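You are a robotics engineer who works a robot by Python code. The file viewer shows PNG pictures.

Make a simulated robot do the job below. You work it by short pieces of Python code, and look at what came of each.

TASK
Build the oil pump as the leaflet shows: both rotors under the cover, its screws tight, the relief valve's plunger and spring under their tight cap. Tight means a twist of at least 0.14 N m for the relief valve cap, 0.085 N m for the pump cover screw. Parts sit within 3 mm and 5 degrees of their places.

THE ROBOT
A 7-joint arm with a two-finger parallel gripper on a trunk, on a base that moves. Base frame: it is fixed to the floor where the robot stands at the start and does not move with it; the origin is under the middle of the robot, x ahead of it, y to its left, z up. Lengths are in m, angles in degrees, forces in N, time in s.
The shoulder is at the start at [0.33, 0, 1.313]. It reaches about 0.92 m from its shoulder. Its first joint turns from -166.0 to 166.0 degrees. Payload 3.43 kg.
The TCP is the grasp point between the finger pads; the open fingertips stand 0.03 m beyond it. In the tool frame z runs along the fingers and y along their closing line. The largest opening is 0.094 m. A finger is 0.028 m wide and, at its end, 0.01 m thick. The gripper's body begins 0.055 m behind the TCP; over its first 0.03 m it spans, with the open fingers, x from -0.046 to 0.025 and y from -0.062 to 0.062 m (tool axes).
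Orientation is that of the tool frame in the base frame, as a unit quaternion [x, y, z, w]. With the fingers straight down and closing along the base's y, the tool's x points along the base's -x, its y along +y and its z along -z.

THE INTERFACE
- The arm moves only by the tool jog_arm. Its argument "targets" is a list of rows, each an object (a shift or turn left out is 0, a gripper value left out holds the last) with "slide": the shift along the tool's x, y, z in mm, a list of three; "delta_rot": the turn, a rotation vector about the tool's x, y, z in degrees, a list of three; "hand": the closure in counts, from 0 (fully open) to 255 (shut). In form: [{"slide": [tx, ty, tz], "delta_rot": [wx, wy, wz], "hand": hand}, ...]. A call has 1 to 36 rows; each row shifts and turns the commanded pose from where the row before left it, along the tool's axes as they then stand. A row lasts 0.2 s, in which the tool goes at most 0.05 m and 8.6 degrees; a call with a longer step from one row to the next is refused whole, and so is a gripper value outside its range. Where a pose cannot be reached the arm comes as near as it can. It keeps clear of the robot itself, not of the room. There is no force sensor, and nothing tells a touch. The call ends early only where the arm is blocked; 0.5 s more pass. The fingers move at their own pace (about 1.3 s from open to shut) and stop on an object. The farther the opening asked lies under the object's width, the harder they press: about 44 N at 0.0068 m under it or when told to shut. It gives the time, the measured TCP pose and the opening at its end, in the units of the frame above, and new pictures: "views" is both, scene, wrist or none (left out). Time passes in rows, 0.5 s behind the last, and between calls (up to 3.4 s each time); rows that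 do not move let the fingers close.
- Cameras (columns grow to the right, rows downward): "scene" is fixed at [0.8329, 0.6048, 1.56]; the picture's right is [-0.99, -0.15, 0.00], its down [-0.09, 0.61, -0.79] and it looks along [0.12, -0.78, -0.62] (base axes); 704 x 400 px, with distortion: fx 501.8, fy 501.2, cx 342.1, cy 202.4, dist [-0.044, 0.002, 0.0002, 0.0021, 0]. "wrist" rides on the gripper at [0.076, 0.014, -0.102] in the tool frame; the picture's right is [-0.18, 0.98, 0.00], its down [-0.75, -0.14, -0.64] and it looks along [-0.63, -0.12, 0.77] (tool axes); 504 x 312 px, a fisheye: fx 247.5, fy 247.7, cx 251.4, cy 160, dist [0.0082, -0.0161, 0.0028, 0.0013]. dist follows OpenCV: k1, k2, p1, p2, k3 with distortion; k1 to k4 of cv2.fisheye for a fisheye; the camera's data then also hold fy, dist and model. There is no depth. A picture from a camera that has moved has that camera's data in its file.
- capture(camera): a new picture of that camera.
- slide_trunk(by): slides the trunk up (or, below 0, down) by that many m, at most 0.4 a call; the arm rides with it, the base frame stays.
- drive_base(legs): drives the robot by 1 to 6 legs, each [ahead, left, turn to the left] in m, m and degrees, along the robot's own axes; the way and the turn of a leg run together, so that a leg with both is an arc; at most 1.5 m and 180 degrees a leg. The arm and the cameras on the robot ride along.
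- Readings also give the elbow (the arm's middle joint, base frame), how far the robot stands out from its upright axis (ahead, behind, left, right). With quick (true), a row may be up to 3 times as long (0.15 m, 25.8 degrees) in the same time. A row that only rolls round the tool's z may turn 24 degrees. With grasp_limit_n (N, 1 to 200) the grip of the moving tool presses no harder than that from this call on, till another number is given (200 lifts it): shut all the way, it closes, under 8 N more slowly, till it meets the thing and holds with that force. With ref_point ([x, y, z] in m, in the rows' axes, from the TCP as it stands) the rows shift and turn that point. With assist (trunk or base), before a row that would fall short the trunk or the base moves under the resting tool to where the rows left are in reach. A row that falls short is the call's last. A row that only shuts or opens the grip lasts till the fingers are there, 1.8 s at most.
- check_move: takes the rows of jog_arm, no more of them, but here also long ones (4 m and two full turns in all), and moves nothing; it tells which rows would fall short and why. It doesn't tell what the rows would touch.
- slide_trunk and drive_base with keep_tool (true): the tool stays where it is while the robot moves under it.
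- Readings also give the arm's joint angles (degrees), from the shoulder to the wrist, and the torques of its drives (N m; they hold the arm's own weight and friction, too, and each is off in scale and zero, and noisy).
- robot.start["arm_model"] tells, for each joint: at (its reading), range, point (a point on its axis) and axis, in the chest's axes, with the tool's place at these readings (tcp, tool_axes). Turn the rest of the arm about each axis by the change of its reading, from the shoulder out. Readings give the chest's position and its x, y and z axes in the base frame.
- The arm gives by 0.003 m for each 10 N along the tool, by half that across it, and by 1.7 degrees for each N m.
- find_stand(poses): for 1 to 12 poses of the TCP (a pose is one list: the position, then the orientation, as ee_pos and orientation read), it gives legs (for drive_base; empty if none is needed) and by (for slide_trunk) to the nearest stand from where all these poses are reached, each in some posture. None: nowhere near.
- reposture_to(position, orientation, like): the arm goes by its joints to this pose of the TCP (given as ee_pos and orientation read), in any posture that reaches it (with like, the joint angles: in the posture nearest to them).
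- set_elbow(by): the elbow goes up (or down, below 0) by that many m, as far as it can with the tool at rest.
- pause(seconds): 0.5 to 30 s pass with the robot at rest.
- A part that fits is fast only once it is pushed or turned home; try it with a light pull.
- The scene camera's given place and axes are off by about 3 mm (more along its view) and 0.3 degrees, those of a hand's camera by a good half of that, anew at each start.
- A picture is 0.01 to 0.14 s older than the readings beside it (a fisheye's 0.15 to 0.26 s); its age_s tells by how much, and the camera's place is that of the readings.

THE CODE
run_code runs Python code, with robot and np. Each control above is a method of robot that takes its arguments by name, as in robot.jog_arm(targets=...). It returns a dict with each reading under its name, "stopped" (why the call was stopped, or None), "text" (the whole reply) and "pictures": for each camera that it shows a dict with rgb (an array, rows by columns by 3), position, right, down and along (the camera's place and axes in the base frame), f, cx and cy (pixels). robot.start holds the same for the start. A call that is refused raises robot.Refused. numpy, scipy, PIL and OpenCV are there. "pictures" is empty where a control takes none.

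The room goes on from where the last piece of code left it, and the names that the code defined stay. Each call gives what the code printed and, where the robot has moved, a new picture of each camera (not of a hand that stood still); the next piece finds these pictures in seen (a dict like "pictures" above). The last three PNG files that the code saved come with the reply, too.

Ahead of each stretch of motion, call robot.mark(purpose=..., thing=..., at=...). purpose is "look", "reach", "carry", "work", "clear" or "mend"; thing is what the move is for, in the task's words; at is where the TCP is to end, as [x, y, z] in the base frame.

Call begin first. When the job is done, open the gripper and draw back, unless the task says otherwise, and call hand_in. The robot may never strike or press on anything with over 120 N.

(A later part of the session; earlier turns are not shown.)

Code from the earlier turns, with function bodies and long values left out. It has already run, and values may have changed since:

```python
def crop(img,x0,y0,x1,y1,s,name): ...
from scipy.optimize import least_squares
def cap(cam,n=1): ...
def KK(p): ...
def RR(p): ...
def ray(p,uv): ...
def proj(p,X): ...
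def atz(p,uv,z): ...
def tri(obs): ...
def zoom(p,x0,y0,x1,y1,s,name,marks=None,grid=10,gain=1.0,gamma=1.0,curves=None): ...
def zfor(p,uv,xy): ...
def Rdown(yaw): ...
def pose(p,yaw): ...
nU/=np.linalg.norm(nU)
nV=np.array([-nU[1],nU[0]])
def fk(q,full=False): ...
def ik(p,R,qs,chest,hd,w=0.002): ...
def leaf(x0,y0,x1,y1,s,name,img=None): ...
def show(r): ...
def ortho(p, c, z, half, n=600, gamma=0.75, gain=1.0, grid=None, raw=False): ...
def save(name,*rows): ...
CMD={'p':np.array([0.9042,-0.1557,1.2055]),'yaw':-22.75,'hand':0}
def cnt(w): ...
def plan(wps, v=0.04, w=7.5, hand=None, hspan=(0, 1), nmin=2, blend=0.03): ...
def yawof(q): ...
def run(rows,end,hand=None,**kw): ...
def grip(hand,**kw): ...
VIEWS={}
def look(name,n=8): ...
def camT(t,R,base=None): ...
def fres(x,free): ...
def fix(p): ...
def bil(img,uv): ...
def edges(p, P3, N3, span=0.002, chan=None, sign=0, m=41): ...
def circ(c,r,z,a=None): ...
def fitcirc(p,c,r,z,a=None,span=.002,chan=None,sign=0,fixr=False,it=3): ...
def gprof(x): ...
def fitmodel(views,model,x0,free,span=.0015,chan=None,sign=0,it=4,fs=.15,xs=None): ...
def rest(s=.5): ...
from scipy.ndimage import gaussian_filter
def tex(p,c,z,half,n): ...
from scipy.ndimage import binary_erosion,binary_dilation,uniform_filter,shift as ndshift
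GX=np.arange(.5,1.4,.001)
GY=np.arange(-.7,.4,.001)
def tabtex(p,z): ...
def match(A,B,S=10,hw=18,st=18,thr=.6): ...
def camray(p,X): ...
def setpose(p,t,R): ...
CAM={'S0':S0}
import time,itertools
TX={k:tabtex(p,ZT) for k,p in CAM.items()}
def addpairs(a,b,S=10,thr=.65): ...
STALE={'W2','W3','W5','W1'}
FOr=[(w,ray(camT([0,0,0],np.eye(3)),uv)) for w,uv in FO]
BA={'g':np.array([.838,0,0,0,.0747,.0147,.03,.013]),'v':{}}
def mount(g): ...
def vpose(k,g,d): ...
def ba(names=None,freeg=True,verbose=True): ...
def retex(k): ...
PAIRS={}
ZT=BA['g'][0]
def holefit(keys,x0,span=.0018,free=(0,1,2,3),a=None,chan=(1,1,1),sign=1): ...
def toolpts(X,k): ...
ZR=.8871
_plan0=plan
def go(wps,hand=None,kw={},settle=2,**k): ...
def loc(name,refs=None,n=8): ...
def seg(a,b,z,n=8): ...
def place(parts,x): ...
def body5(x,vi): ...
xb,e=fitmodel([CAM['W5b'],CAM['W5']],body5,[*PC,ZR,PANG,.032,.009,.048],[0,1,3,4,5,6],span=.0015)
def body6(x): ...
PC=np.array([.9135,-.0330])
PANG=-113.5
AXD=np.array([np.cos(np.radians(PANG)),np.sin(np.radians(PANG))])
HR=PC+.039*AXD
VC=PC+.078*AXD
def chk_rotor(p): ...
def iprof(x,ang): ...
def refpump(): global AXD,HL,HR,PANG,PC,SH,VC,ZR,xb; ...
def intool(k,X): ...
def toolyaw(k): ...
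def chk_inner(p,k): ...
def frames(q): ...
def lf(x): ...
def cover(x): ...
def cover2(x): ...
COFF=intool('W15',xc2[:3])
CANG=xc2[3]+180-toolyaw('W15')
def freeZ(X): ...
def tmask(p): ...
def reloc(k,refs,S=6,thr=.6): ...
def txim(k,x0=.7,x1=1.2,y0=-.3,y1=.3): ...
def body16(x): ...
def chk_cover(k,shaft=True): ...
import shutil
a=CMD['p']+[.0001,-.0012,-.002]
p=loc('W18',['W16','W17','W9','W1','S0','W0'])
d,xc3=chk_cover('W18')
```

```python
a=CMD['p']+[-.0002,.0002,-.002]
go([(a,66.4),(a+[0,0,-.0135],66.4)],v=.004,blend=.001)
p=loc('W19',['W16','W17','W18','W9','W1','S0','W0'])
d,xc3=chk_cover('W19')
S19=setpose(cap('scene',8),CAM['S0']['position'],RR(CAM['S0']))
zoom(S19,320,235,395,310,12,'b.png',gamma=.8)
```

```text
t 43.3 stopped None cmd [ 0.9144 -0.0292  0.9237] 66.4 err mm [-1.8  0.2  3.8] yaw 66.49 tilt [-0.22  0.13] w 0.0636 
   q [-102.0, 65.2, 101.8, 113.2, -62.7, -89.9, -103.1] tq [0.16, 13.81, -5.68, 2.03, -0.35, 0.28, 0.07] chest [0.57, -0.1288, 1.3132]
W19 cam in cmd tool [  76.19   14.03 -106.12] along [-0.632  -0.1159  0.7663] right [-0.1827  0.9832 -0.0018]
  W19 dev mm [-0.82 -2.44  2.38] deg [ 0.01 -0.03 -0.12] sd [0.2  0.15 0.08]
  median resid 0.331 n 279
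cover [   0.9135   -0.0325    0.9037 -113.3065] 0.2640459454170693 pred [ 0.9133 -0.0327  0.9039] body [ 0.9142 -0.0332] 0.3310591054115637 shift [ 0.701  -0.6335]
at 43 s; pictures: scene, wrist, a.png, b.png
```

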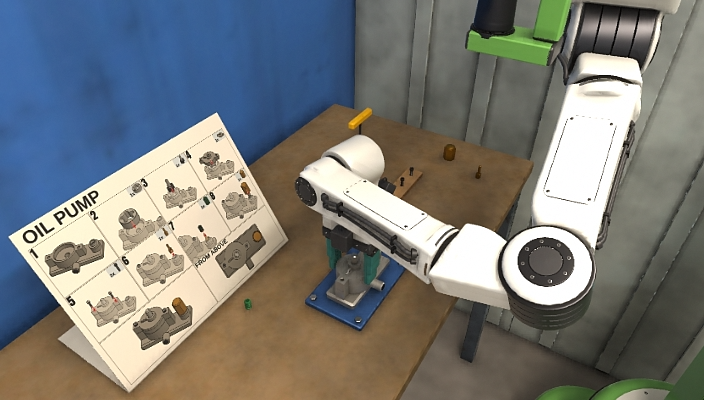

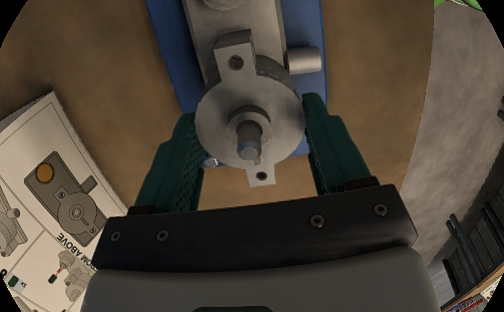

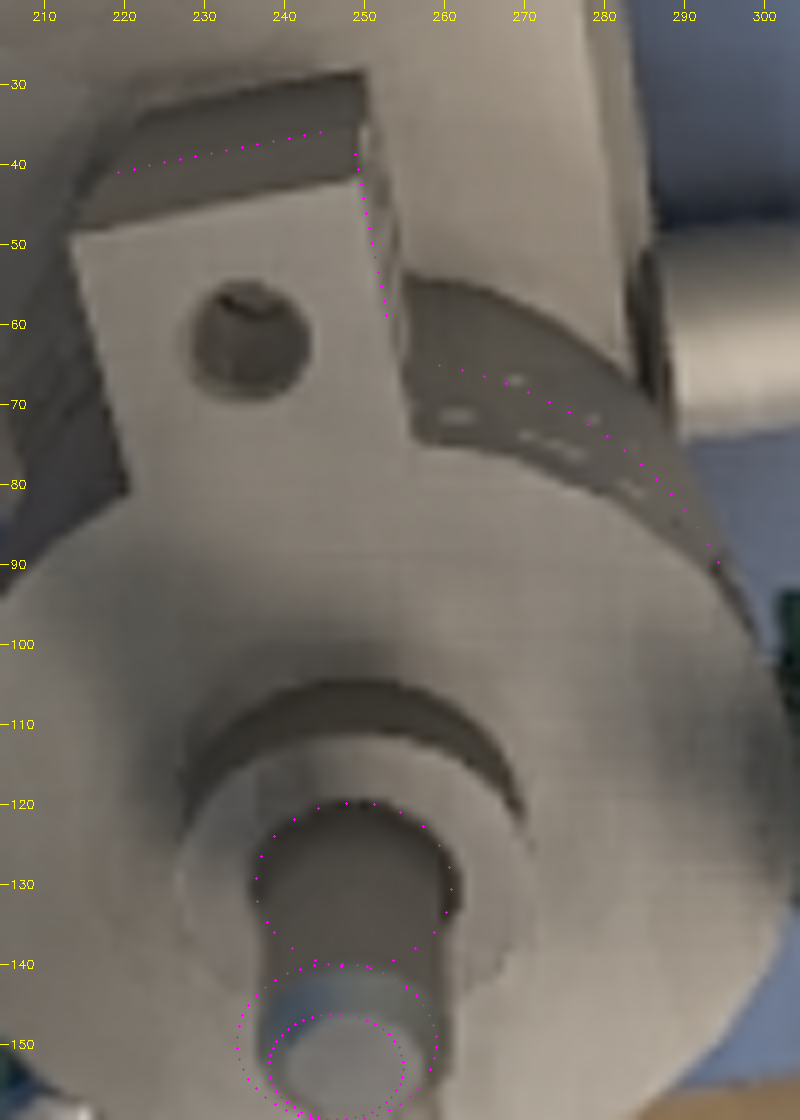

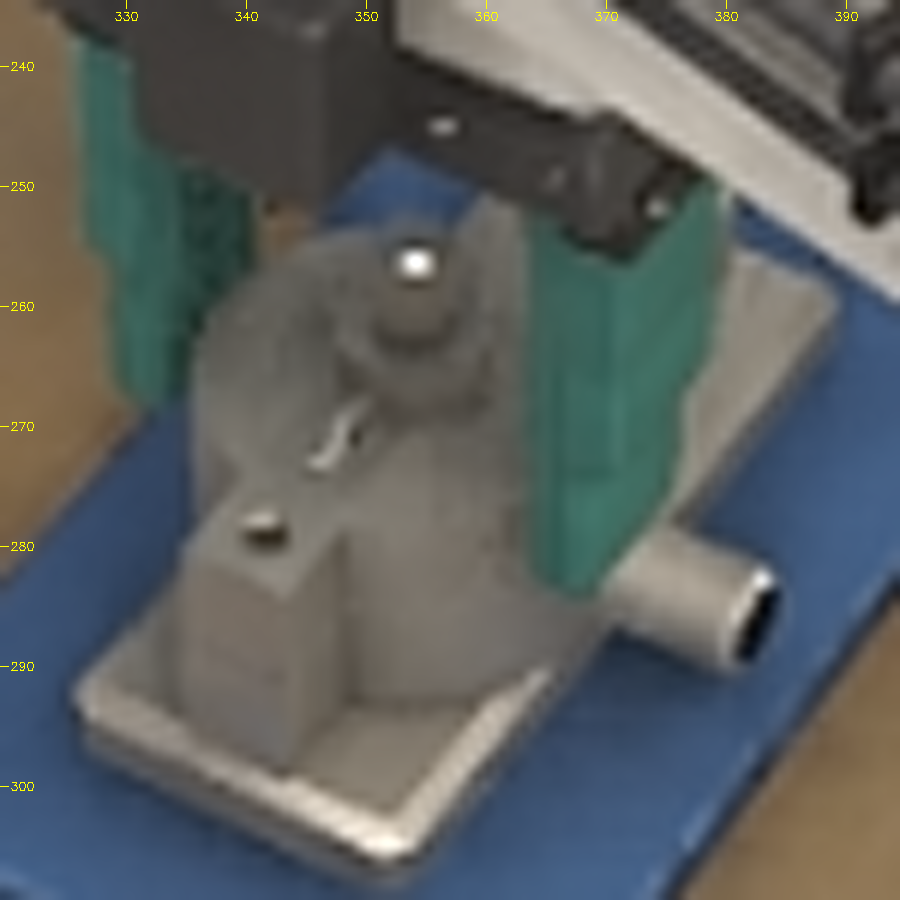

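```python
save('a.png',[zoom(CAM['W9'],28,50,103,95,9,None,gamma=.6),zoom(CAM['W10'],10,62,85,107,9,None,gamma=.6)],[zoom(CAM['W5b'],20,135,95,180,9,None,gamma=.6),zoom(CAM['W1'],105,55,180,100,9,None,gamma=.6)])
save('b.png',[zoom(CAM['W9'],5,135,125,295,6,None,gamma=.6),zoom(CAM['W10'],0,150,120,310,6,None,gamma=.6)])
```

```text
at 43 s; pictures: a.png, b.png
```

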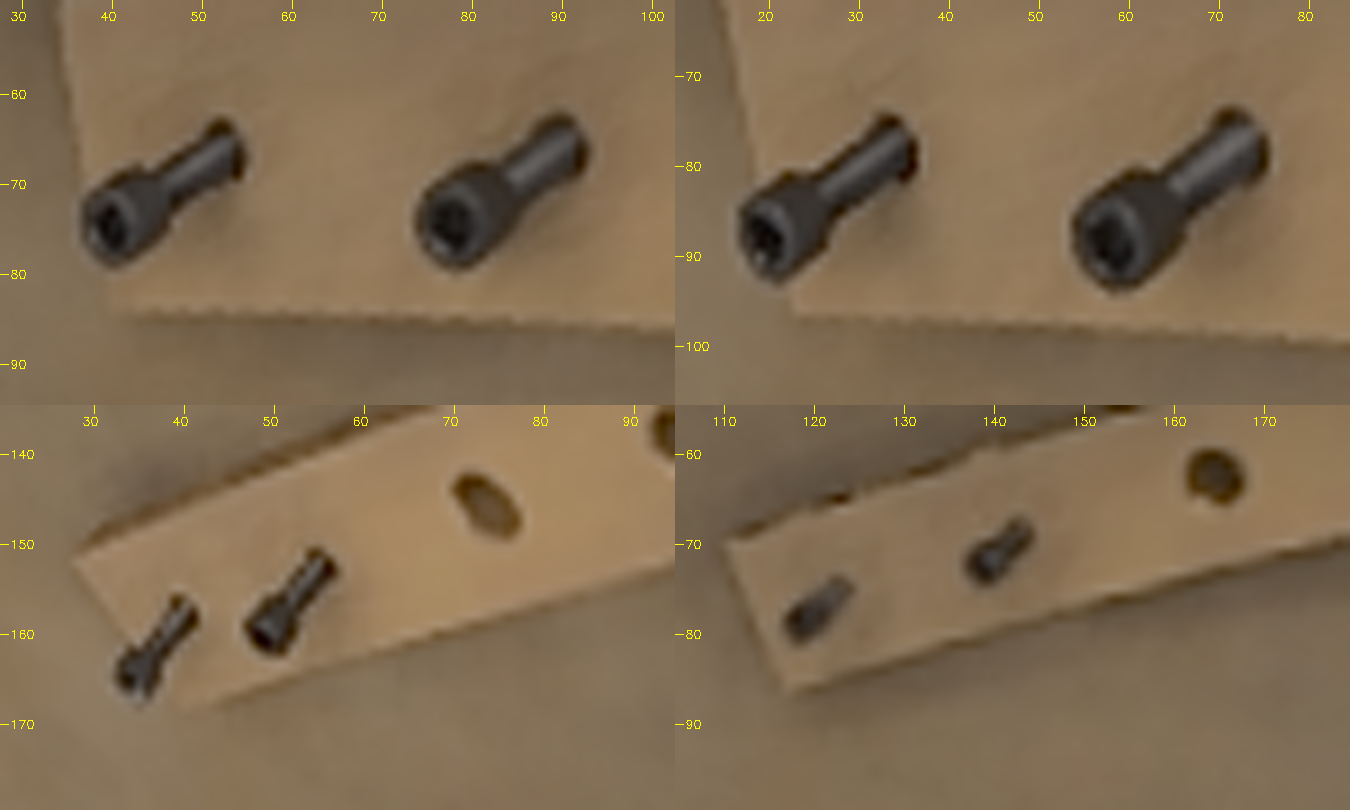

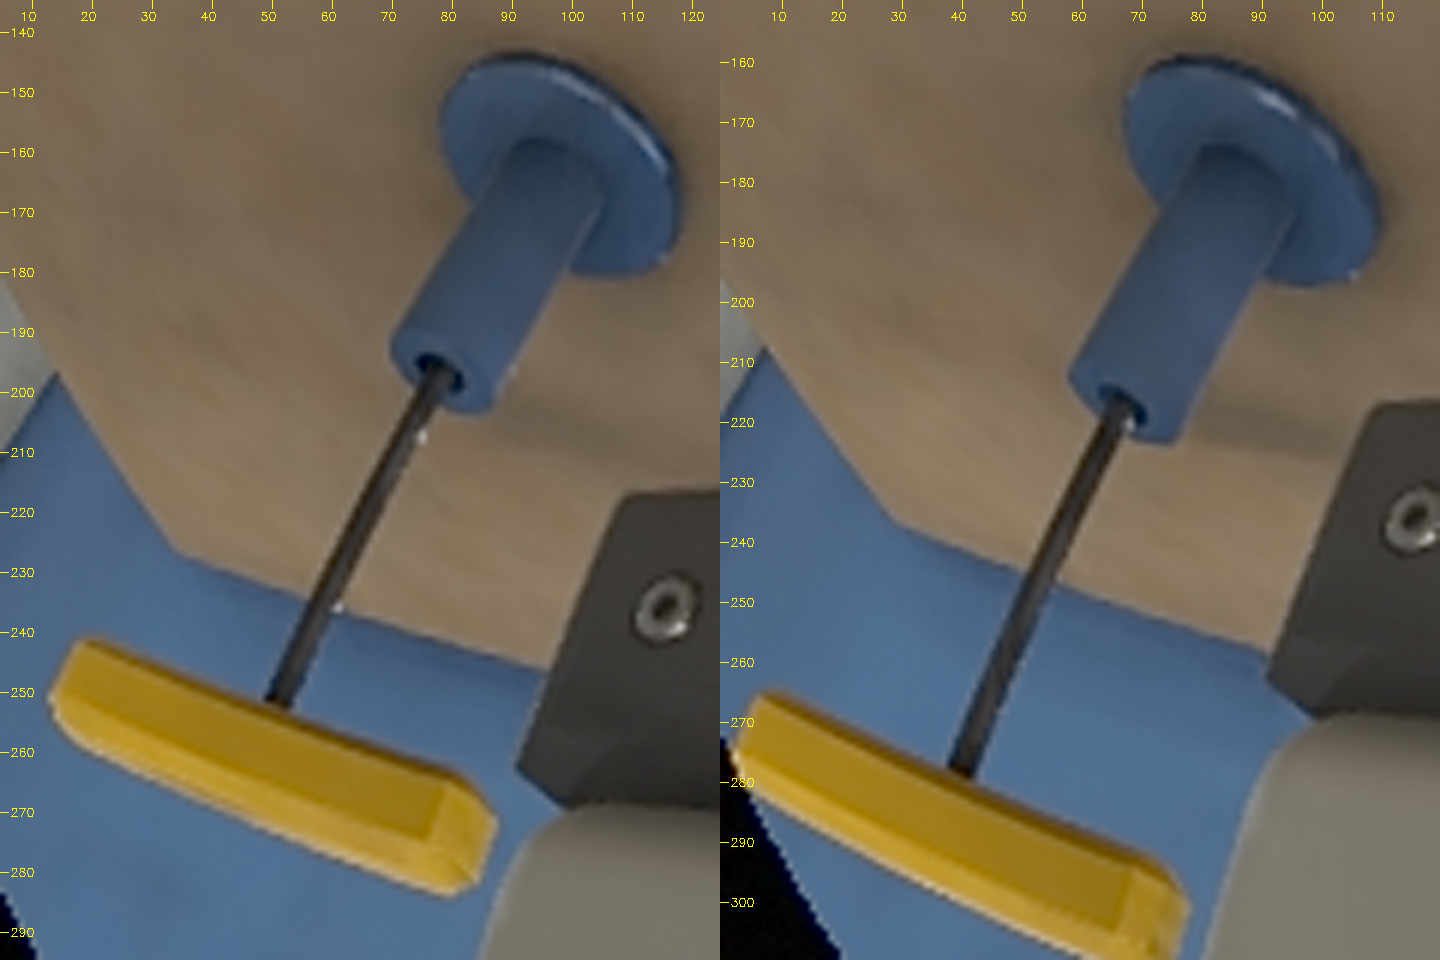

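```python
C=CAM
s1,e=tri([(C['W9'],(77.7,74.5)),(C['W10'],(57.7,88.3)),(C['W5b'],(49.2,160)),(C['W1'],(139,72.3)),(C['W0'],(88.2,156.8))]);print(s1,e)
s2,e=tri([(C['W9'],(40,74.7)),(C['W10'],(19.8,88)),(C['W5b'],(34.3,164.8)),(C['W1'],(118.5,79)),(C['W0'],(73.8,153.8))]);print(s2,e)
print(atz(C['W9'],(90.2,65.8),.8453),atz(C['W10'],(72,78),.8453),atz(C['W9'],(52.7,66.3),.8453),atz(C['W10'],(34.2,78),.8453))
k1,e=tri([(C['W9'],(78,197)),(C['W10'],(66.5,217.8)),(C['W2'],(26,39.5)),(C['S0'],(359.2,147.5))]);print('stand top',k1,e)
print('key under handle',zfor(C['W9'],(51,252.5),k1),zfor(C['W10'],(40,279),k1))
cs=[]
ims=[]
for k,box in (('W9',(28,50,103,95)),('W10',(10,62,85,107))):
    cs=[proj(C[k],circ(s,r_,s[2]-dz)[0][::3]) for s in (s1,s2) for r_,dz in ((.005,0),(.005,.006),(.003,s[2]-.8453))]
    ims.append(zoom(C[k],*box,16,None,gamma=.6,curves=cs))
save('a.png',*ims)
```

```text
[ 0.8424 -0.3733  0.8661] [array([ 0.46, -0.14]), array([ 0.71, -0.08]), array([-0.19,  0.08]), array([-0.09,  0.07]), array([-0.17,  0.03])]
[ 0.8226 -0.4193  0.8661] [array([ 0.23, -0.12]), array([ 0.47, -0.16]), array([-0.1 ,  0.38]), array([ 0.08, -0.11]), array([-0.18, -0.04])]
[ 0.8424 -0.3731  0.8453] [ 0.8427 -0.3741  0.8453] [ 0.8226 -0.4193  0.8453] [ 0.8228 -0.4198  0.8453]
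stand top [ 0.9537 -0.4432  0.8965] [array([-0.23,  0.4 ]), array([0.05, 0.04]), array([-0.51,  0.21]), array([0.02, 0.4 ])]
key under handle 0.968993909729159 0.9695727153824762
at 43 s; pictures: a.png
```

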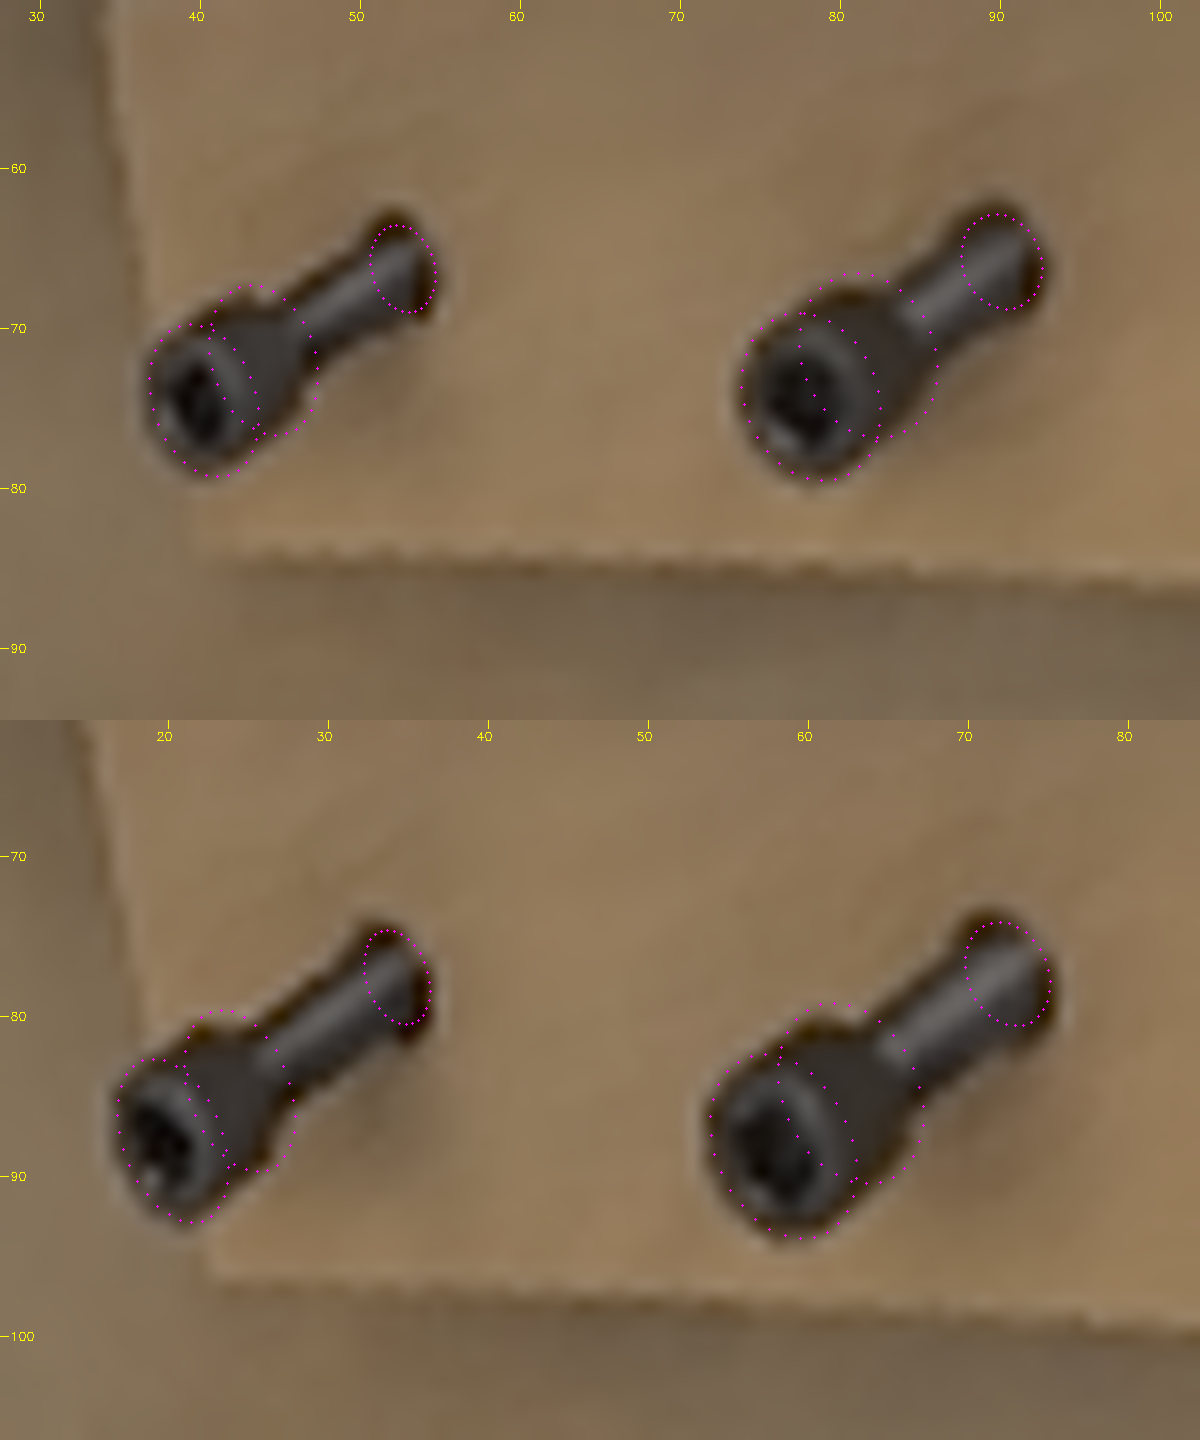

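```python
robot.mark(purpose='clear',thing='pump cover',at=[.9144,-.0292,.98])
grip(cnt(.075))
robot.mark(purpose='reach',thing='pump cover screw',at=[.8425,-.3735,.8953])
rows,end=_plan0([(CMD['p']+[0,0,.07],66.4),([.8425,-.3735,.96],30),([.8425,-.3735,.92],30)],hand=cnt(.026),hspan=(.25,1),blend=.03)
ck=robot.check_move(targets=rows)['text'];print(len(rows),ck)
if 'every row' in ck:
    run(rows+[{},{}],end,cnt(.026))
    p=loc('W20',['W9','W10','W5b','W1','S0','W0'])
    zoom(p,200,50,300,150,10,'a.png',gamma=.6,curves=[proj(p,circ(s1,.005,.8663)[0][::3]),proj(p,circ(s1,.0035,.8453)[0][::3])])
    S20=setpose(cap('scene',8),CAM['S0']['position'],RR(CAM['S0']))
    zoom(S20,320,235,395,310,12,'b.png',gamma=.8)
```

```text
t 44.3 stopped None cmd [ 0.9144 -0.0292  0.9237] 66.4 err mm [-1.   0.6  0.7] yaw 66.49 tilt [-0.22  0.13] w 0.0754 
   q [-102.0, 65.0, 102.0, 113.0, -62.4, -89.7, -103.0] tq [0.15, 15.76, -7.54, 3.1, -0.97, 0.02, 0.07] chest [0.5702, -0.1289, 1.313]
13 every row is in reach
t 47.4 stopped None cmd [ 0.8425 -0.3735  0.92  ] 30.0 err mm [-2.   1.8  1.8] yaw 30.27 tilt [-0.17  0.19] w 0.0266 
   q [-44.6, 60.1, 98.5, 111.8, -59.5, -94.0, -121.4] tq [-0.17, 15.39, -7.06, 3.48, -0.86, 0.1, 0.09] chest [0.5701, -0.129, 1.3132]
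W20 cam in cmd tool [  77.86   15.74 -105.8 ] along [-0.6293 -0.1132  0.7689] right [-0.1811  0.9834 -0.0034]
  W20 dev mm [-1.37 -2.38  0.93] deg [ 0.17  0.38 -0.05] sd [0.25 0.28 0.22]
  median resid 0.551 n 111
at 47 s; pictures: scene, wrist, a.png, b.png
```

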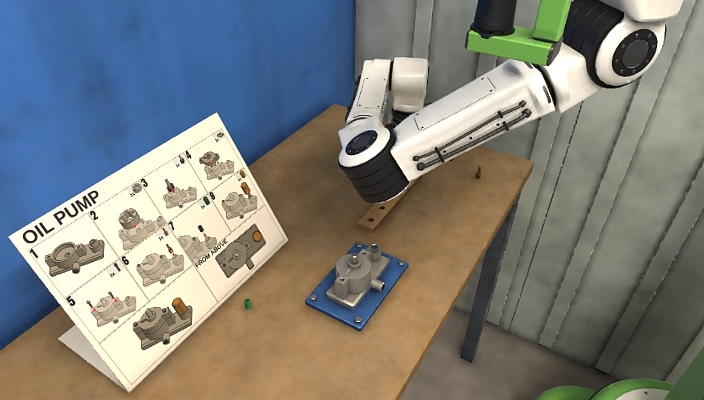

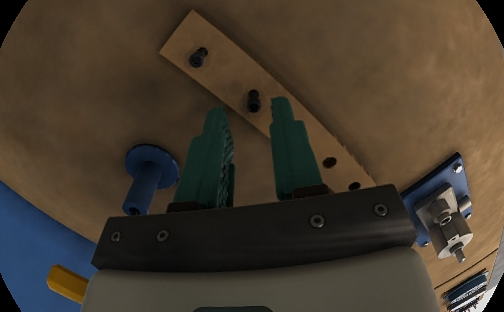

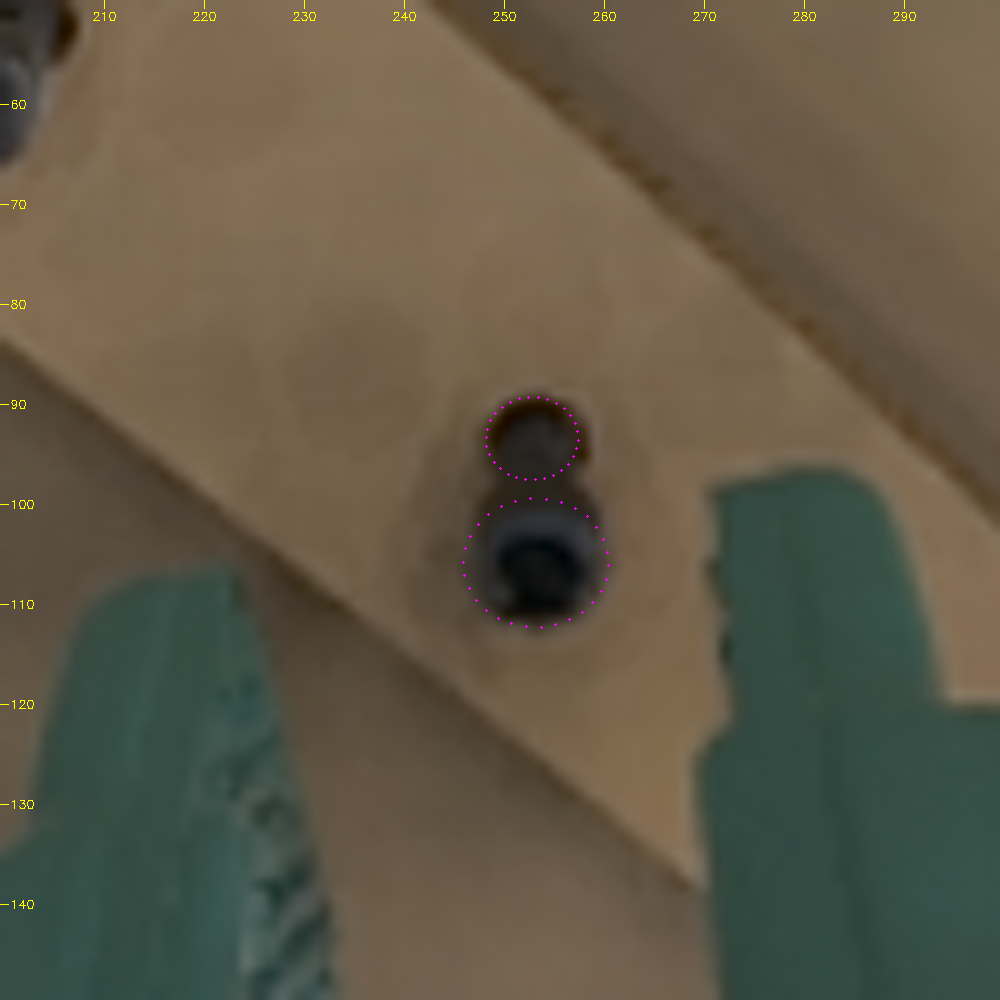

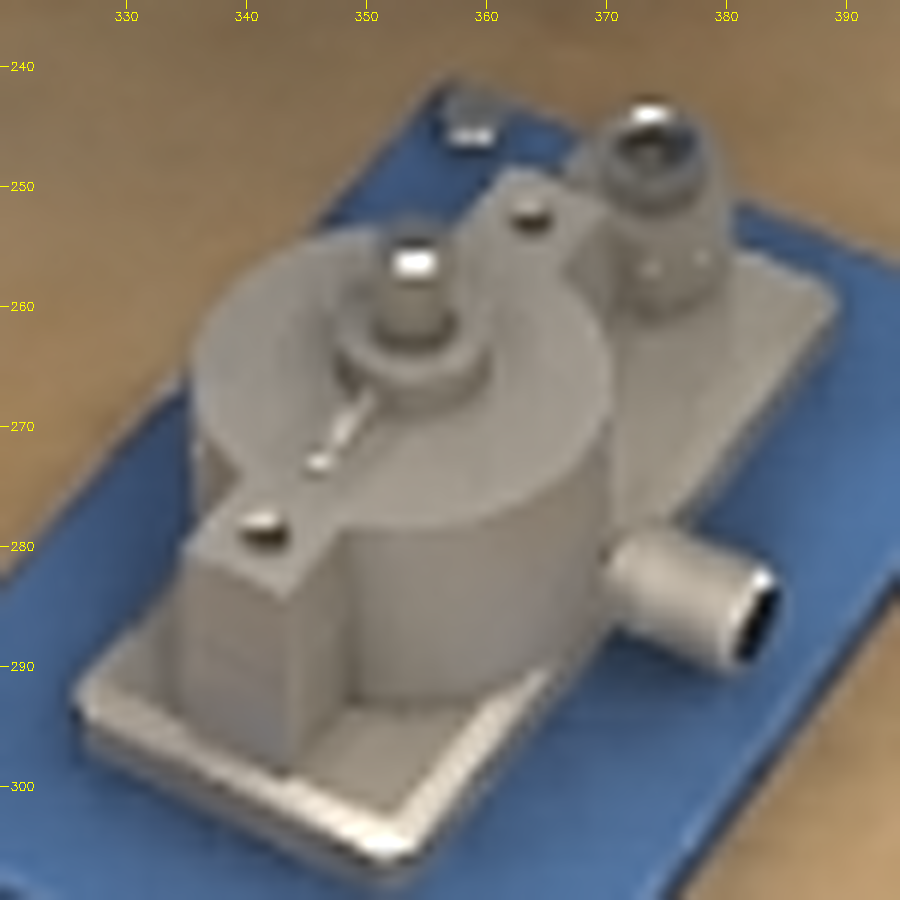

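```python
p=CAM['W20']
h,e=holefit(['W20'],[*s1[:2],.8453,.0035],span=.001,free=(0,1,3),a=np.arange(100,310,6));print(h,e)
h2,e=holefit(['W20'],[*s1[:2],.8660,.005],span=.001,free=(0,1,3),a=np.arange(-70,120,6));print(h2,e)
T=intool('W20',[*h[:2],.8663]);print(T,intool('W20',h2[:3]))
d=Rdown(CMD['yaw']).apply([T[0],T[1],T[2]-.029])
go([(CMD['p']+d*[1,1,.5],30),(CMD['p']+d,30)],v=.012,blend=.005)
p=loc('W21',['W20','W9','W10','W5b','W1','S0','W0'])
print(intool('W21',[*h[:2],.8663]))
zoom(p,200,70,300,170,10,'a.png',gamma=.6,curves=[proj(p,circ(h,.005,.8663)[0][::3]),proj(p,circ(h,.0035,.8453)[0][::3])])
```

```text
[ 0.8426 -0.3728  0.8453  0.004 ] 0.07821681962830603
[ 0.8425 -0.3733  0.866   0.0051] 0.1337718180944863
[-0.0031  0.0016  0.0546] [-0.0027  0.0013  0.0549]
t 48.7 stopped None cmd [ 0.8444 -0.3706  0.8944] 30.0 err mm [-0.4  0.7 -0.5] yaw 30.27 tilt [-0.14  0.08] w 0.0266 
   q [-45.8, 58.3, 100.9, 109.5, -56.9, -91.5, -119.2] tq [0.15, 14.92, -6.98, 3.97, -0.99, -0.02, 0.04] chest [0.5702, -0.1289, 1.3132]
W21 cam in cmd tool [  75.8    15.46 -102.52] along [-0.631  -0.1125  0.7675] right [-0.1806  0.9834 -0.0043]
  W21 dev mm [-0.05 -1.91  0.16] deg [ 0.03  0.21 -0.04] sd [0.13 0.16 0.09]
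  median resid 0.398 n 166
[0.0015 0.0005 0.0282]
at 49 s; pictures: scene, wrist, a.png
```

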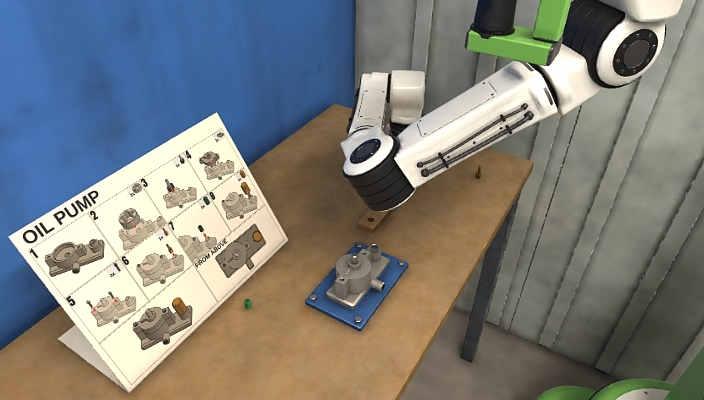

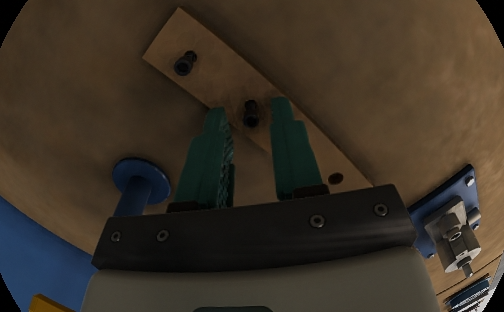

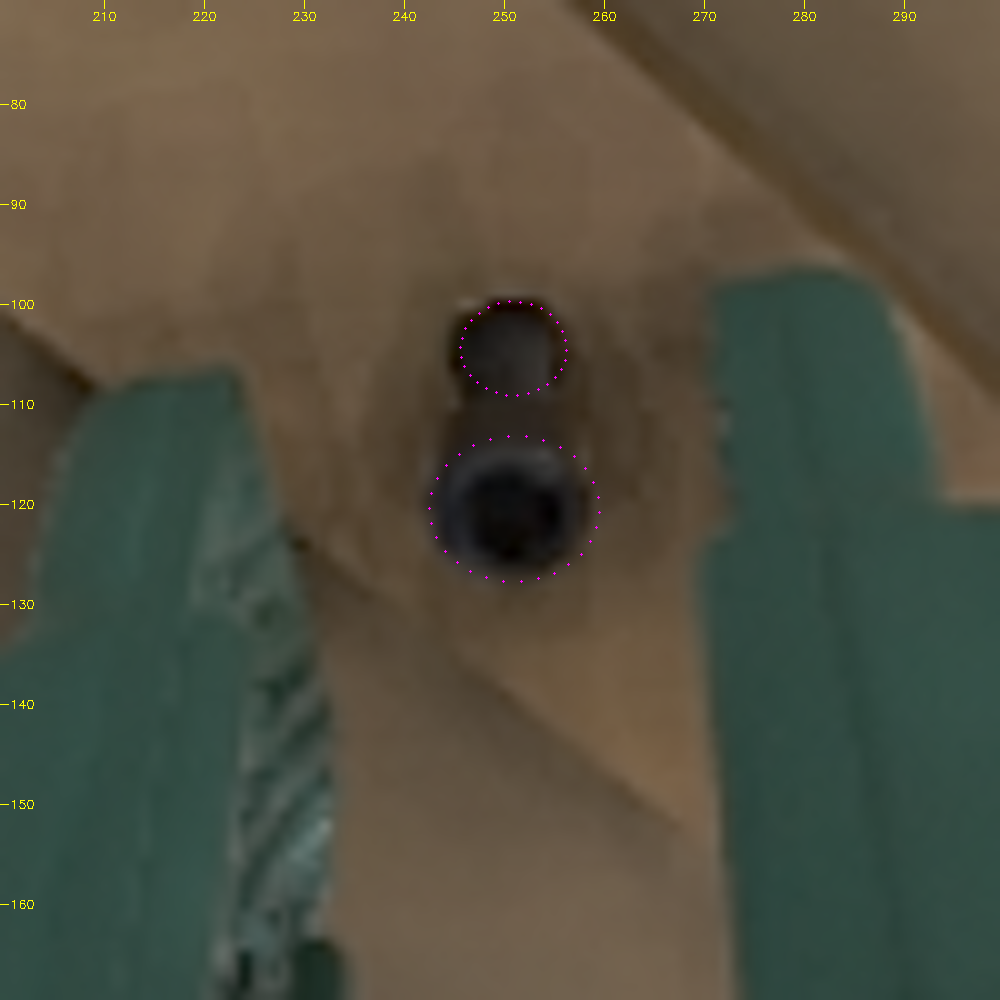

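```python
d=Rdown(CMD['yaw']).apply([.001,.0002,0])
rows,end=_plan0([(CMD['p']+d,30)],nmin=1);run(rows+[{'hand':255}],end,255)
p=loc('W22',['W20','W21','W9','W1','S0'])
print(intool('W22',[*h[:2],.8663]))
h3,e=holefit(['W22'],[*h[:2],.8662,.003],span=.0009,free=(0,1,3));print('socket',h3,e,intool('W22',h3[:3]))
zoom(p,215,85,285,145,14,'b.png',gamma=.5,curves=[proj(p,circ(h,.005,.8663)[0][::3]),proj(p,circ(h3,h3[3],h3[2])[0][::3])])
```

```text
t 50.0 stopped None cmd [ 0.8434 -0.3709  0.8944] 30.0 err mm [-0.1  0.8  1.1] yaw 30.27 tilt [-0.14  0.08] w 0.0081 
   q [-45.8, 58.3, 100.9, 109.6, -56.8, -91.5, -119.4] tq [0.07, 14.35, -6.87, 3.57, -0.92, 0.03, 0.07] chest [0.5702, -0.1289, 1.3132]
W22 cam in cmd tool [  75.37   15.47 -102.62] along [-0.6304 -0.1142  0.7677] right [-0.1816  0.9833 -0.0028]
  W22 dev mm [-0.22 -1.8  -0.63] deg [ 0.04  0.17 -0.04] sd [0.1  0.13 0.06]
  median resid 0.385 n 278
[0.0005 0.0001 0.0274]
socket [ 0.8421 -0.3728  0.8662  0.0029] 0.2753325722768314 [0.001  0.0004 0.0275]
at 50 s; pictures: scene, wrist, b.png
```

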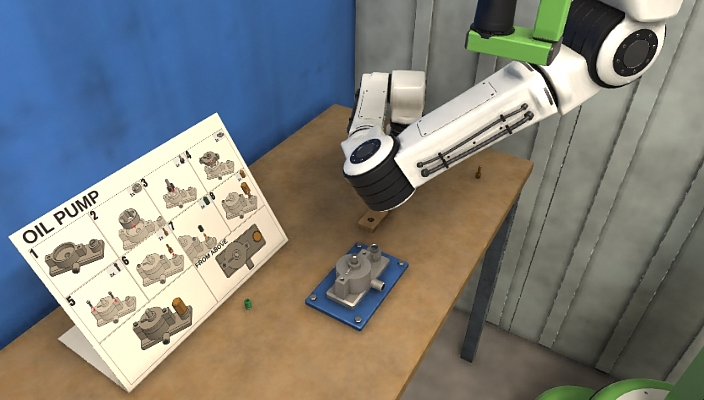

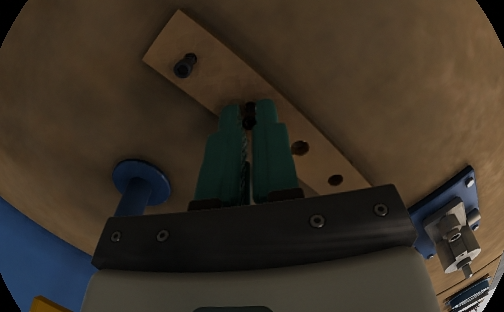

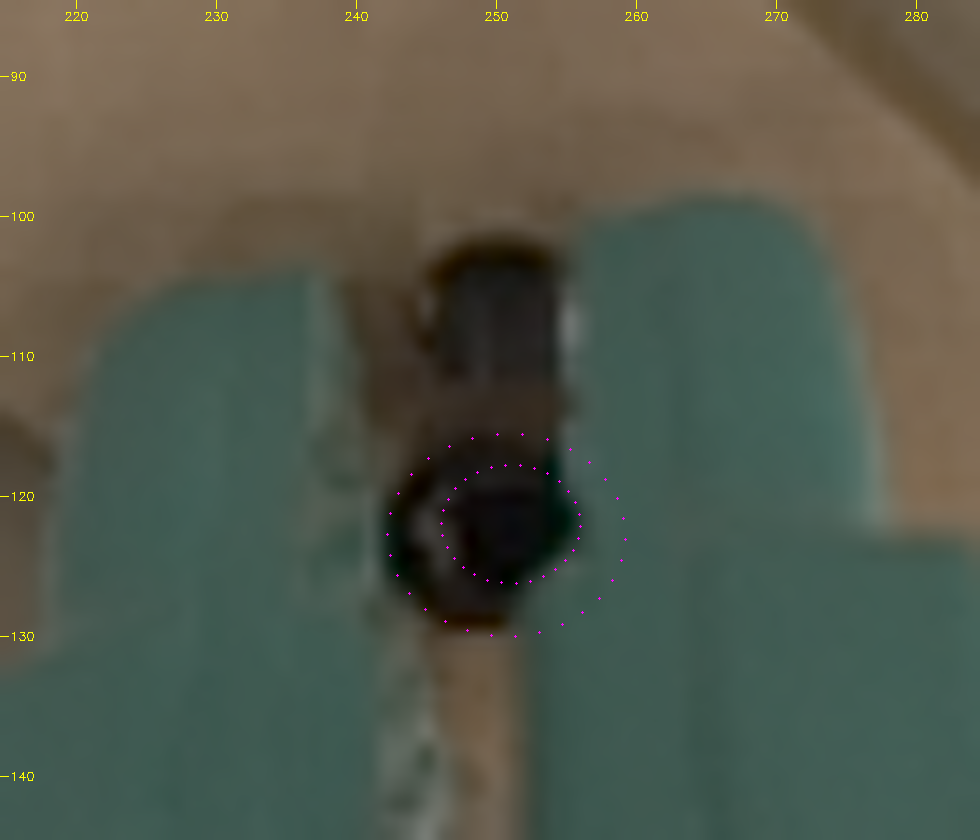

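```python
ZC=ZR+.017
SOFF=np.array([.0006,.0001,.0584]);yw=110
tg=np.r_[HR,ZC+.008]-Rdown(yw).apply(SOFF)+[.0005,.0015,0]
robot.mark(purpose='carry',thing='pump cover screw',at=[float(tg[0]),float(tg[1]),.945])
p0=CMD['p'].copy()
rows1,e1=_plan0([(p0+[0,0,.016],30)],v=.012)
CMDs=dict(CMD);CMD['p']=e1[:3].copy()
rows2,e2=_plan0([(p0+[0,0,.09],35),(tg+[0,0,.022],yw),(tg,yw)],blend=.03,v=.037,w=8);CMD.update(CMDs)
ck=robot.check_move(targets=rows1+rows2)['text'];print(ck)
if 'every row' in ck:
    run(rows1+rows2+[{},{}],e2)
    p=loc('W23',['W16','W17','W18','W9','W11','W6','W1','S0','W0'])
    zoom(p,190,30,330,170,8,'a.png',gamma=.7,curves=[proj(p,cover([*PC,ZC,PANG,.0037])[0])])
```

```text
every row is in reach
t 54.0 stopped None cmd [ 0.8988 -0.0672  0.9706] 110.0 err mm [-0.8 -0.1 -0.2] yaw 110.2 tilt [-0.03  0.16] w 0.0081 
   q [-98.7, 65.2, 97.2, 121.0, -65.1, -96.9, -155.3] tq [-0.25, 14.75, -7.29, 2.74, -0.84, -0.03, 0.06] chest [0.5701, -0.1288, 1.3132]
W23 cam in cmd tool [  76.69   14.12 -104.04] along [-0.6316 -0.117   0.7664] right [-0.1821  0.9833  0.0001]
  W23 dev mm [ 1.45 -3.65  0.38] deg [ 0.14  0.09 -0.33] sd [0.24 0.17 0.14]
  median resid 0.379 n 348
at 54 s; pictures: scene, wrist, a.png
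```

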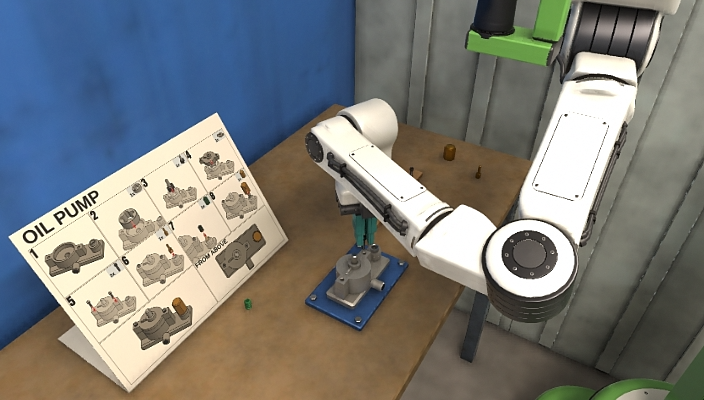

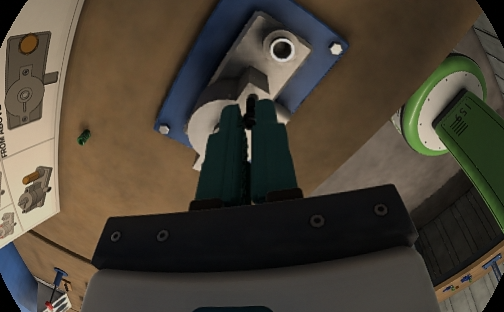

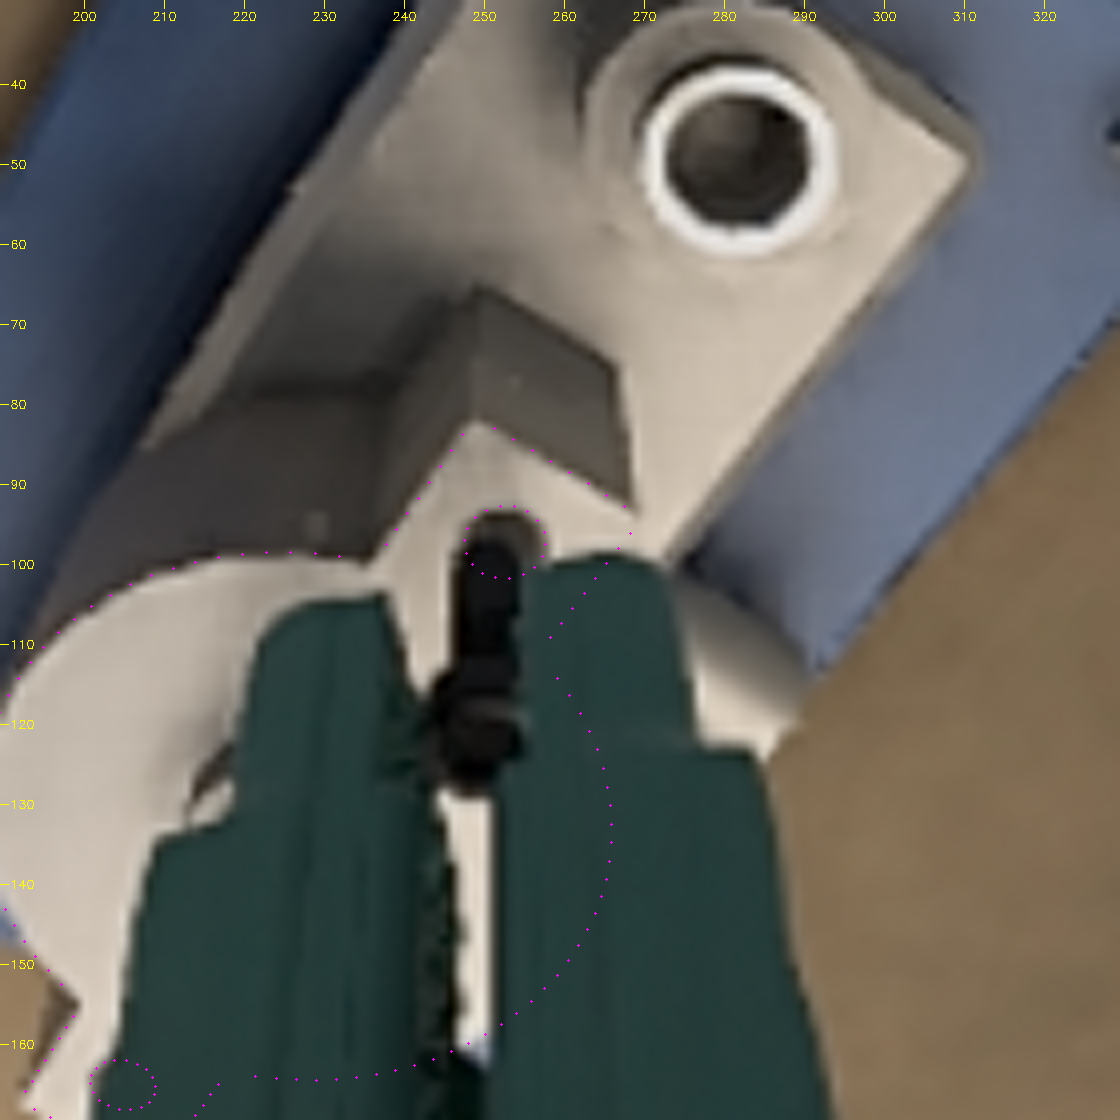

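```python
def ba(names=None,freeg=True,verbose=True):
    allk=list(CAM);names=names or allk
    for k in allk: BA['v'].setdefault(k,np.zeros(6))
    prs={k:v for k,v in PAIRS.items() if k[0] in names or k[1] in names}
    used=set(sum(prs,()))|set(names);NG=9
    def unpack(x):
        g=x[:NG] if freeg else BA['g'];D=dict(BA['v'])
        for i,k in enumerate(names): D[k]=x[NG+6*i:NG+6+6*i]
        return g,D
    def pm(k):
        if k in STALE or 'read' not in VIEWS.get(k,{}): return np.zeros(3)
        return .45*(np.array(VIEWS[k]['read']['ee_pos'])-VIEWS[k]['cmd']['p']-np.array([-.0003,.0005,.0008]))
    PM={k:pm(k) for k in names}
    def res(x,det=False):
        g,D=unpack(x);Pz={k:vpose(k,g,D[k]) for k in used};e=[];dd={}
        for (a,b),(ca,cb,n) in prs.items():
            def hit(k,c):
                t,R=Pz[k];d=c@R.T;return t[:2]+d[:,:2]*((g[0]-t[2])/d[:,2])[:,None]
            r=(hit(a,ca)-hit(b,cb))*1000;dd[a,b]=r
            sg=.25+2.5*(1-n)+(.2 if 'S0' in (a,b) else 0);r=r/sg[:,None]
            nr=np.linalg.norm(r,axis=1)[:,None]+1e-9;e.append((r/nr*np.sqrt(np.log1p(nr**2))).ravel()*.7)
        for k in names:
            st,sr=(.004,.3) if k=='S0' else ((.008,1.) if k in STALE else (.0008,.2))
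            e.append((D[k][:3]-PM[k])/st);e.append(np.degrees(D[k][3:])/sr)
        e.append(np.degrees(g[1:4])/.25);t,Rm=mount(g)
        for w,c in FOr:
            d=c@Rm.T;X=t[:2]+d[:,:2]*((g[6]-t[2])/d[:,2])[:,None];h=w/2+g[8];hw=g[7]
            e.append((X-np.array([[hw,-h],[-hw,-h],[hw,h],[-hw,h]])).ravel()/.0008)
        if not freeg: e.append((x[:NG]-BA['g'])*1e3)
        return dd if det else np.concatenate(e)
    x0=np.concatenate([BA['g']]+[BA['v'][k] for k in names])
    s=least_squares(res,x0,x_scale=.001,max_nfev=15 if freeg else 40);g,D=unpack(s.x);BA['g']=np.array(g);BA['v']=D
    cov=np.linalg.inv(s.jac.T@s.jac);sd=np.sqrt(np.diag(cov))
    for k in allk: CAM[k]=setpose(CAM[k],*vpose(k,g,D[k]))
    if verbose:
        if freeg: print('table',round(g[0],4),'mount rot',np.round(np.degrees(g[1:4]),2),'t',np.round(g[4:]*1000,2),'sd',np.round(sd[:NG]*1000,2))
        for i,k in enumerate(names): print(' ',k,'dev mm',np.round(D[k][:3]*1000,2),'deg',np.round(np.degrees(D[k][3:]),2),'sd',np.round(sd[NG+6*i:NG+3+6*i]*1000,2))
        dd=res(s.x,True)
        if dd: print('  median resid',np.round(np.median(np.linalg.norm(np.vstack(list(dd.values())),axis=1)),3),'n',sum(len(v) for v in dd.values()))
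t_,R_=mount(BA['g']);SOFFc=(SOFF-t_)@R_
BA['g']=np.r_[BA['g'],0.]
STALE|={'W15'}
t0=time.time();ba();print(time.time()-t0)
t_,R_=mount(BA['g']);SOFF=t_+R_@SOFFc;print(SOFF)
ZT=BA['g'][0];refpump();ZC=ZR+.017
```

```text
table 0.8352 mount rot [-0.27 -0.23 -0.22] t [77.78 14.33 33.55 13.63  0.99] sd [0.3  0.82 0.87 1.26 0.34 0.25 0.66 0.24 0.3 ]
  S0 dev mm [ 1.45 -0.54 -2.83] deg [ 0.21 -0.14 -0.2 ] sd [0.87 0.78 0.72]
  W0 dev mm [ 1.3  -0.46 -0.67] deg [-0.11 -0.02 -0.03] sd [0.44 0.44 0.39]
  W1 dev mm [ 0.36  1.32 -0.79] deg [-0.1   0.05  0.01] sd [0.39 0.33 0.33]
  W2 dev mm [-0.45  0.57  2.8 ] deg [-0.24  0.13  0.04] sd [0.38 0.35 0.23]
  W3 dev mm [-0.03  0.67 -0.78] deg [-0.29 -0.02 -0.  ] sd [0.31 0.34 0.22]
  W4 dev mm [ 0.42  0.31 -0.18] deg [-0.31  0.02  0.03] sd [0.31 0.33 0.22]
  W5 dev mm [ 4.7  -5.8   0.08] deg [-0.25  0.02  0.72] sd [0.24 0.28 0.19]
  W5b dev mm [ 1.85 -0.12 -0.3 ] deg [ 0.14 -0.   -0.03] sd [0.24 0.27 0.19]
  W6 dev mm [-0.12  0.44 -0.5 ] deg [ 0.15 -0.03  0.29] sd [0.24 0.27 0.19]
  W7 dev mm [-0.26  0.15 -0.57] deg [ 0.13 -0.03  0.2 ] sd [0.24 0.28 0.19]
  W8 dev mm [-0.19  0.4   1.06] deg [-0.05  0.03  0.19] sd [0.24 0.27 0.19]
  W9 dev mm [ 0.63  0.74 -0.06] deg [-0.06  0.09 -0.07] sd [0.25 0.26 0.2 ]
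  W10 dev mm [ 0.49  0.69 -1.58] deg [-0.07  0.03 -0.1 ] sd [0.27 0.28 0.22]
  W11 dev mm [-0.73  0.22 -0.39] deg [-0.11 -0.01  0.1 ] sd [0.24 0.26 0.19]
  W12 dev mm [-0.34  0.22 -0.1 ] deg [-0.08 -0.07  0.08] sd [0.23 0.26 0.19]
  W13 dev mm [0.41 0.13 0.54] deg [-0.13 -0.05 -0.12] sd [0.23 0.26 0.19]
  W14 dev mm [-1.93 -0.14  0.22] deg [0.   0.17 0.02] sd [0.54 0.57 0.52]
  W15 dev mm [ 0.  0. -0.] deg [0. 0. 0.] sd [8. 8. 8.]
  W16 dev mm [-0.76 -1.09  0.6 ] deg [ 0.12  0.04 -0.25] sd [0.32 0.34 0.21]
  W17 dev mm [-0.51 -0.2   0.57] deg [ 0.13  0.11 -0.09] sd [0.33 0.35 0.22]
  W18 dev mm [-0.66 -0.05  0.13] deg [ 0.16 -0.01 -0.09] sd [0.32 0.34 0.21]
  W19 dev mm [-0.65  0.05  2.13] deg [ 0.08 -0.08  0.04] sd [0.32 0.34 0.21]
  W20 dev mm [-0.9  -0.62  0.94] deg [0.18 0.27 0.02] sd [0.35 0.36 0.25]
  W21 dev mm [ 0.48 -0.1   0.17] deg [0.03 0.12 0.02] sd [0.33 0.34 0.24]
  W22 dev mm [ 0.34 -0.02 -0.62] deg [0.05 0.09 0.03] sd [0.33 0.35 0.24]
  W23 dev mm [ 0.1  -0.48  0.17] deg [ 0.16  0.04 -0.21] sd [0.42 0.4  0.23]
  median resid 0.276 n 9960
32.26613712310791
[0.0027 0.0007 0.0583]
pump [   0.9127   -0.0323    0.887  -113.5487] 0.18673085843747111 shaft [ 0.9114 -0.0346  0.875   0.0066] 0.0026254393318554123 -0.00028221455095546813
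at 54 s; pictures: none, as the robot has not moved
```

```python
def toolR(k):
    t,Rm=mount(BA['g']);return RR(CAM[k])@Rm.T
def inworld(k,X):
    t,Rm=mount(BA['g']);return CAM[k]['position']+(np.array(X)-t)@toolR(k).T
def facing(k,X):
    d=CAM[k]['position'][:2]-np.array(X[:2]);return np.degrees(np.arctan2(d[1],d[0]))
def visible(k,P3,mask=None):
    return np.ones(len(P3),bool)
def earmodel(s):
    # ear s=+1 (valve side) or -1
    def m(x):
        ps=[seg((s*.033,.009),(s*.046,.009),0),seg((s*.033,-.009),(s*.046,-.009),0),seg((s*.048,-.007),(s*.048,.007),0),circ((0,0),.032,0,np.r_[np.arange(22,159,4),np.arange(-158,-21,4)]),circ((s*.039,0),.0037,0,np.arange(0,360,15))]
        return place(ps,x)
    return m
def unhidden(k,P3,extra=None):
    # drop points that lie behind the closed fingers
    uv=proj(CAM[k],P3);im=gaussian_filter(CAM[k]['f32'],(.6,.6,0));g=(im[...,1]>im[...,0]*1.15)&(im[...,1]>im[...,2]*.98)
    g=binary_dilation(g,iterations=3);g[95:,243:257]=True;g[180:]=True
    i=np.clip(np.round(uv[:,1]).astype(int),0,311);j=np.clip(np.round(uv[:,0]).astype(int),0,503)
    return ~g[i,j]&(uv[:,1]>2)
def chk_screw(k,s,name='a.png'):
    p=CAM[k];m=earmodel(s);x0=[*PC,ZC,PANG];sel=unhidden(k,m(x0)[0])
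    xc,e=fitmodel([p],lambda x:tuple(a[sel] for a in m(x)),x0,[0,1,3],span=.001)
    hole=xc[:2]+s*.039*np.array([np.cos(np.radians(xc[3])),np.sin(np.radians(xc[3]))])
    T=inworld(k,SOFF);f=facing(k,T)
    def sm(x):
        a=circ(x,.003,x[2]+.0006,f+np.arange(-60,95,8));zz=np.linspace(.001,.012,10);b=circ(x,.003,x[2],[f+90]*10);b[0][:,2]+=zz
        return np.vstack([a[0],b[0]]),np.vstack([a[1],b[1]])
    print('cover',xc,e,'hole',hole,'tip pred',T,'shift mm',(hole-T[:2])*1000)
    zoom(p,225,75,285,135,16,name,gamma=.55,curves=[proj(p,m(xc)[0][sel]),proj(p,circ(T,.003,T[2]+.0006)[0][::3]),proj(p,circ(T,.005,T[2]+.031)[0][::3]),proj(p,circ(hole,.0037,ZC)[0][::6])])
    return hole,T
hole,T=chk_screw('W23',1)
```

```text
cover [   0.9127   -0.0322    0.904  -113.0112] 0.1636592204909283 hole [ 0.8974 -0.0681] tip pred [ 0.8991 -0.0703  0.9124] shift mm [-1.7143  2.223 ]
at 54 s; pictures: a.png
```

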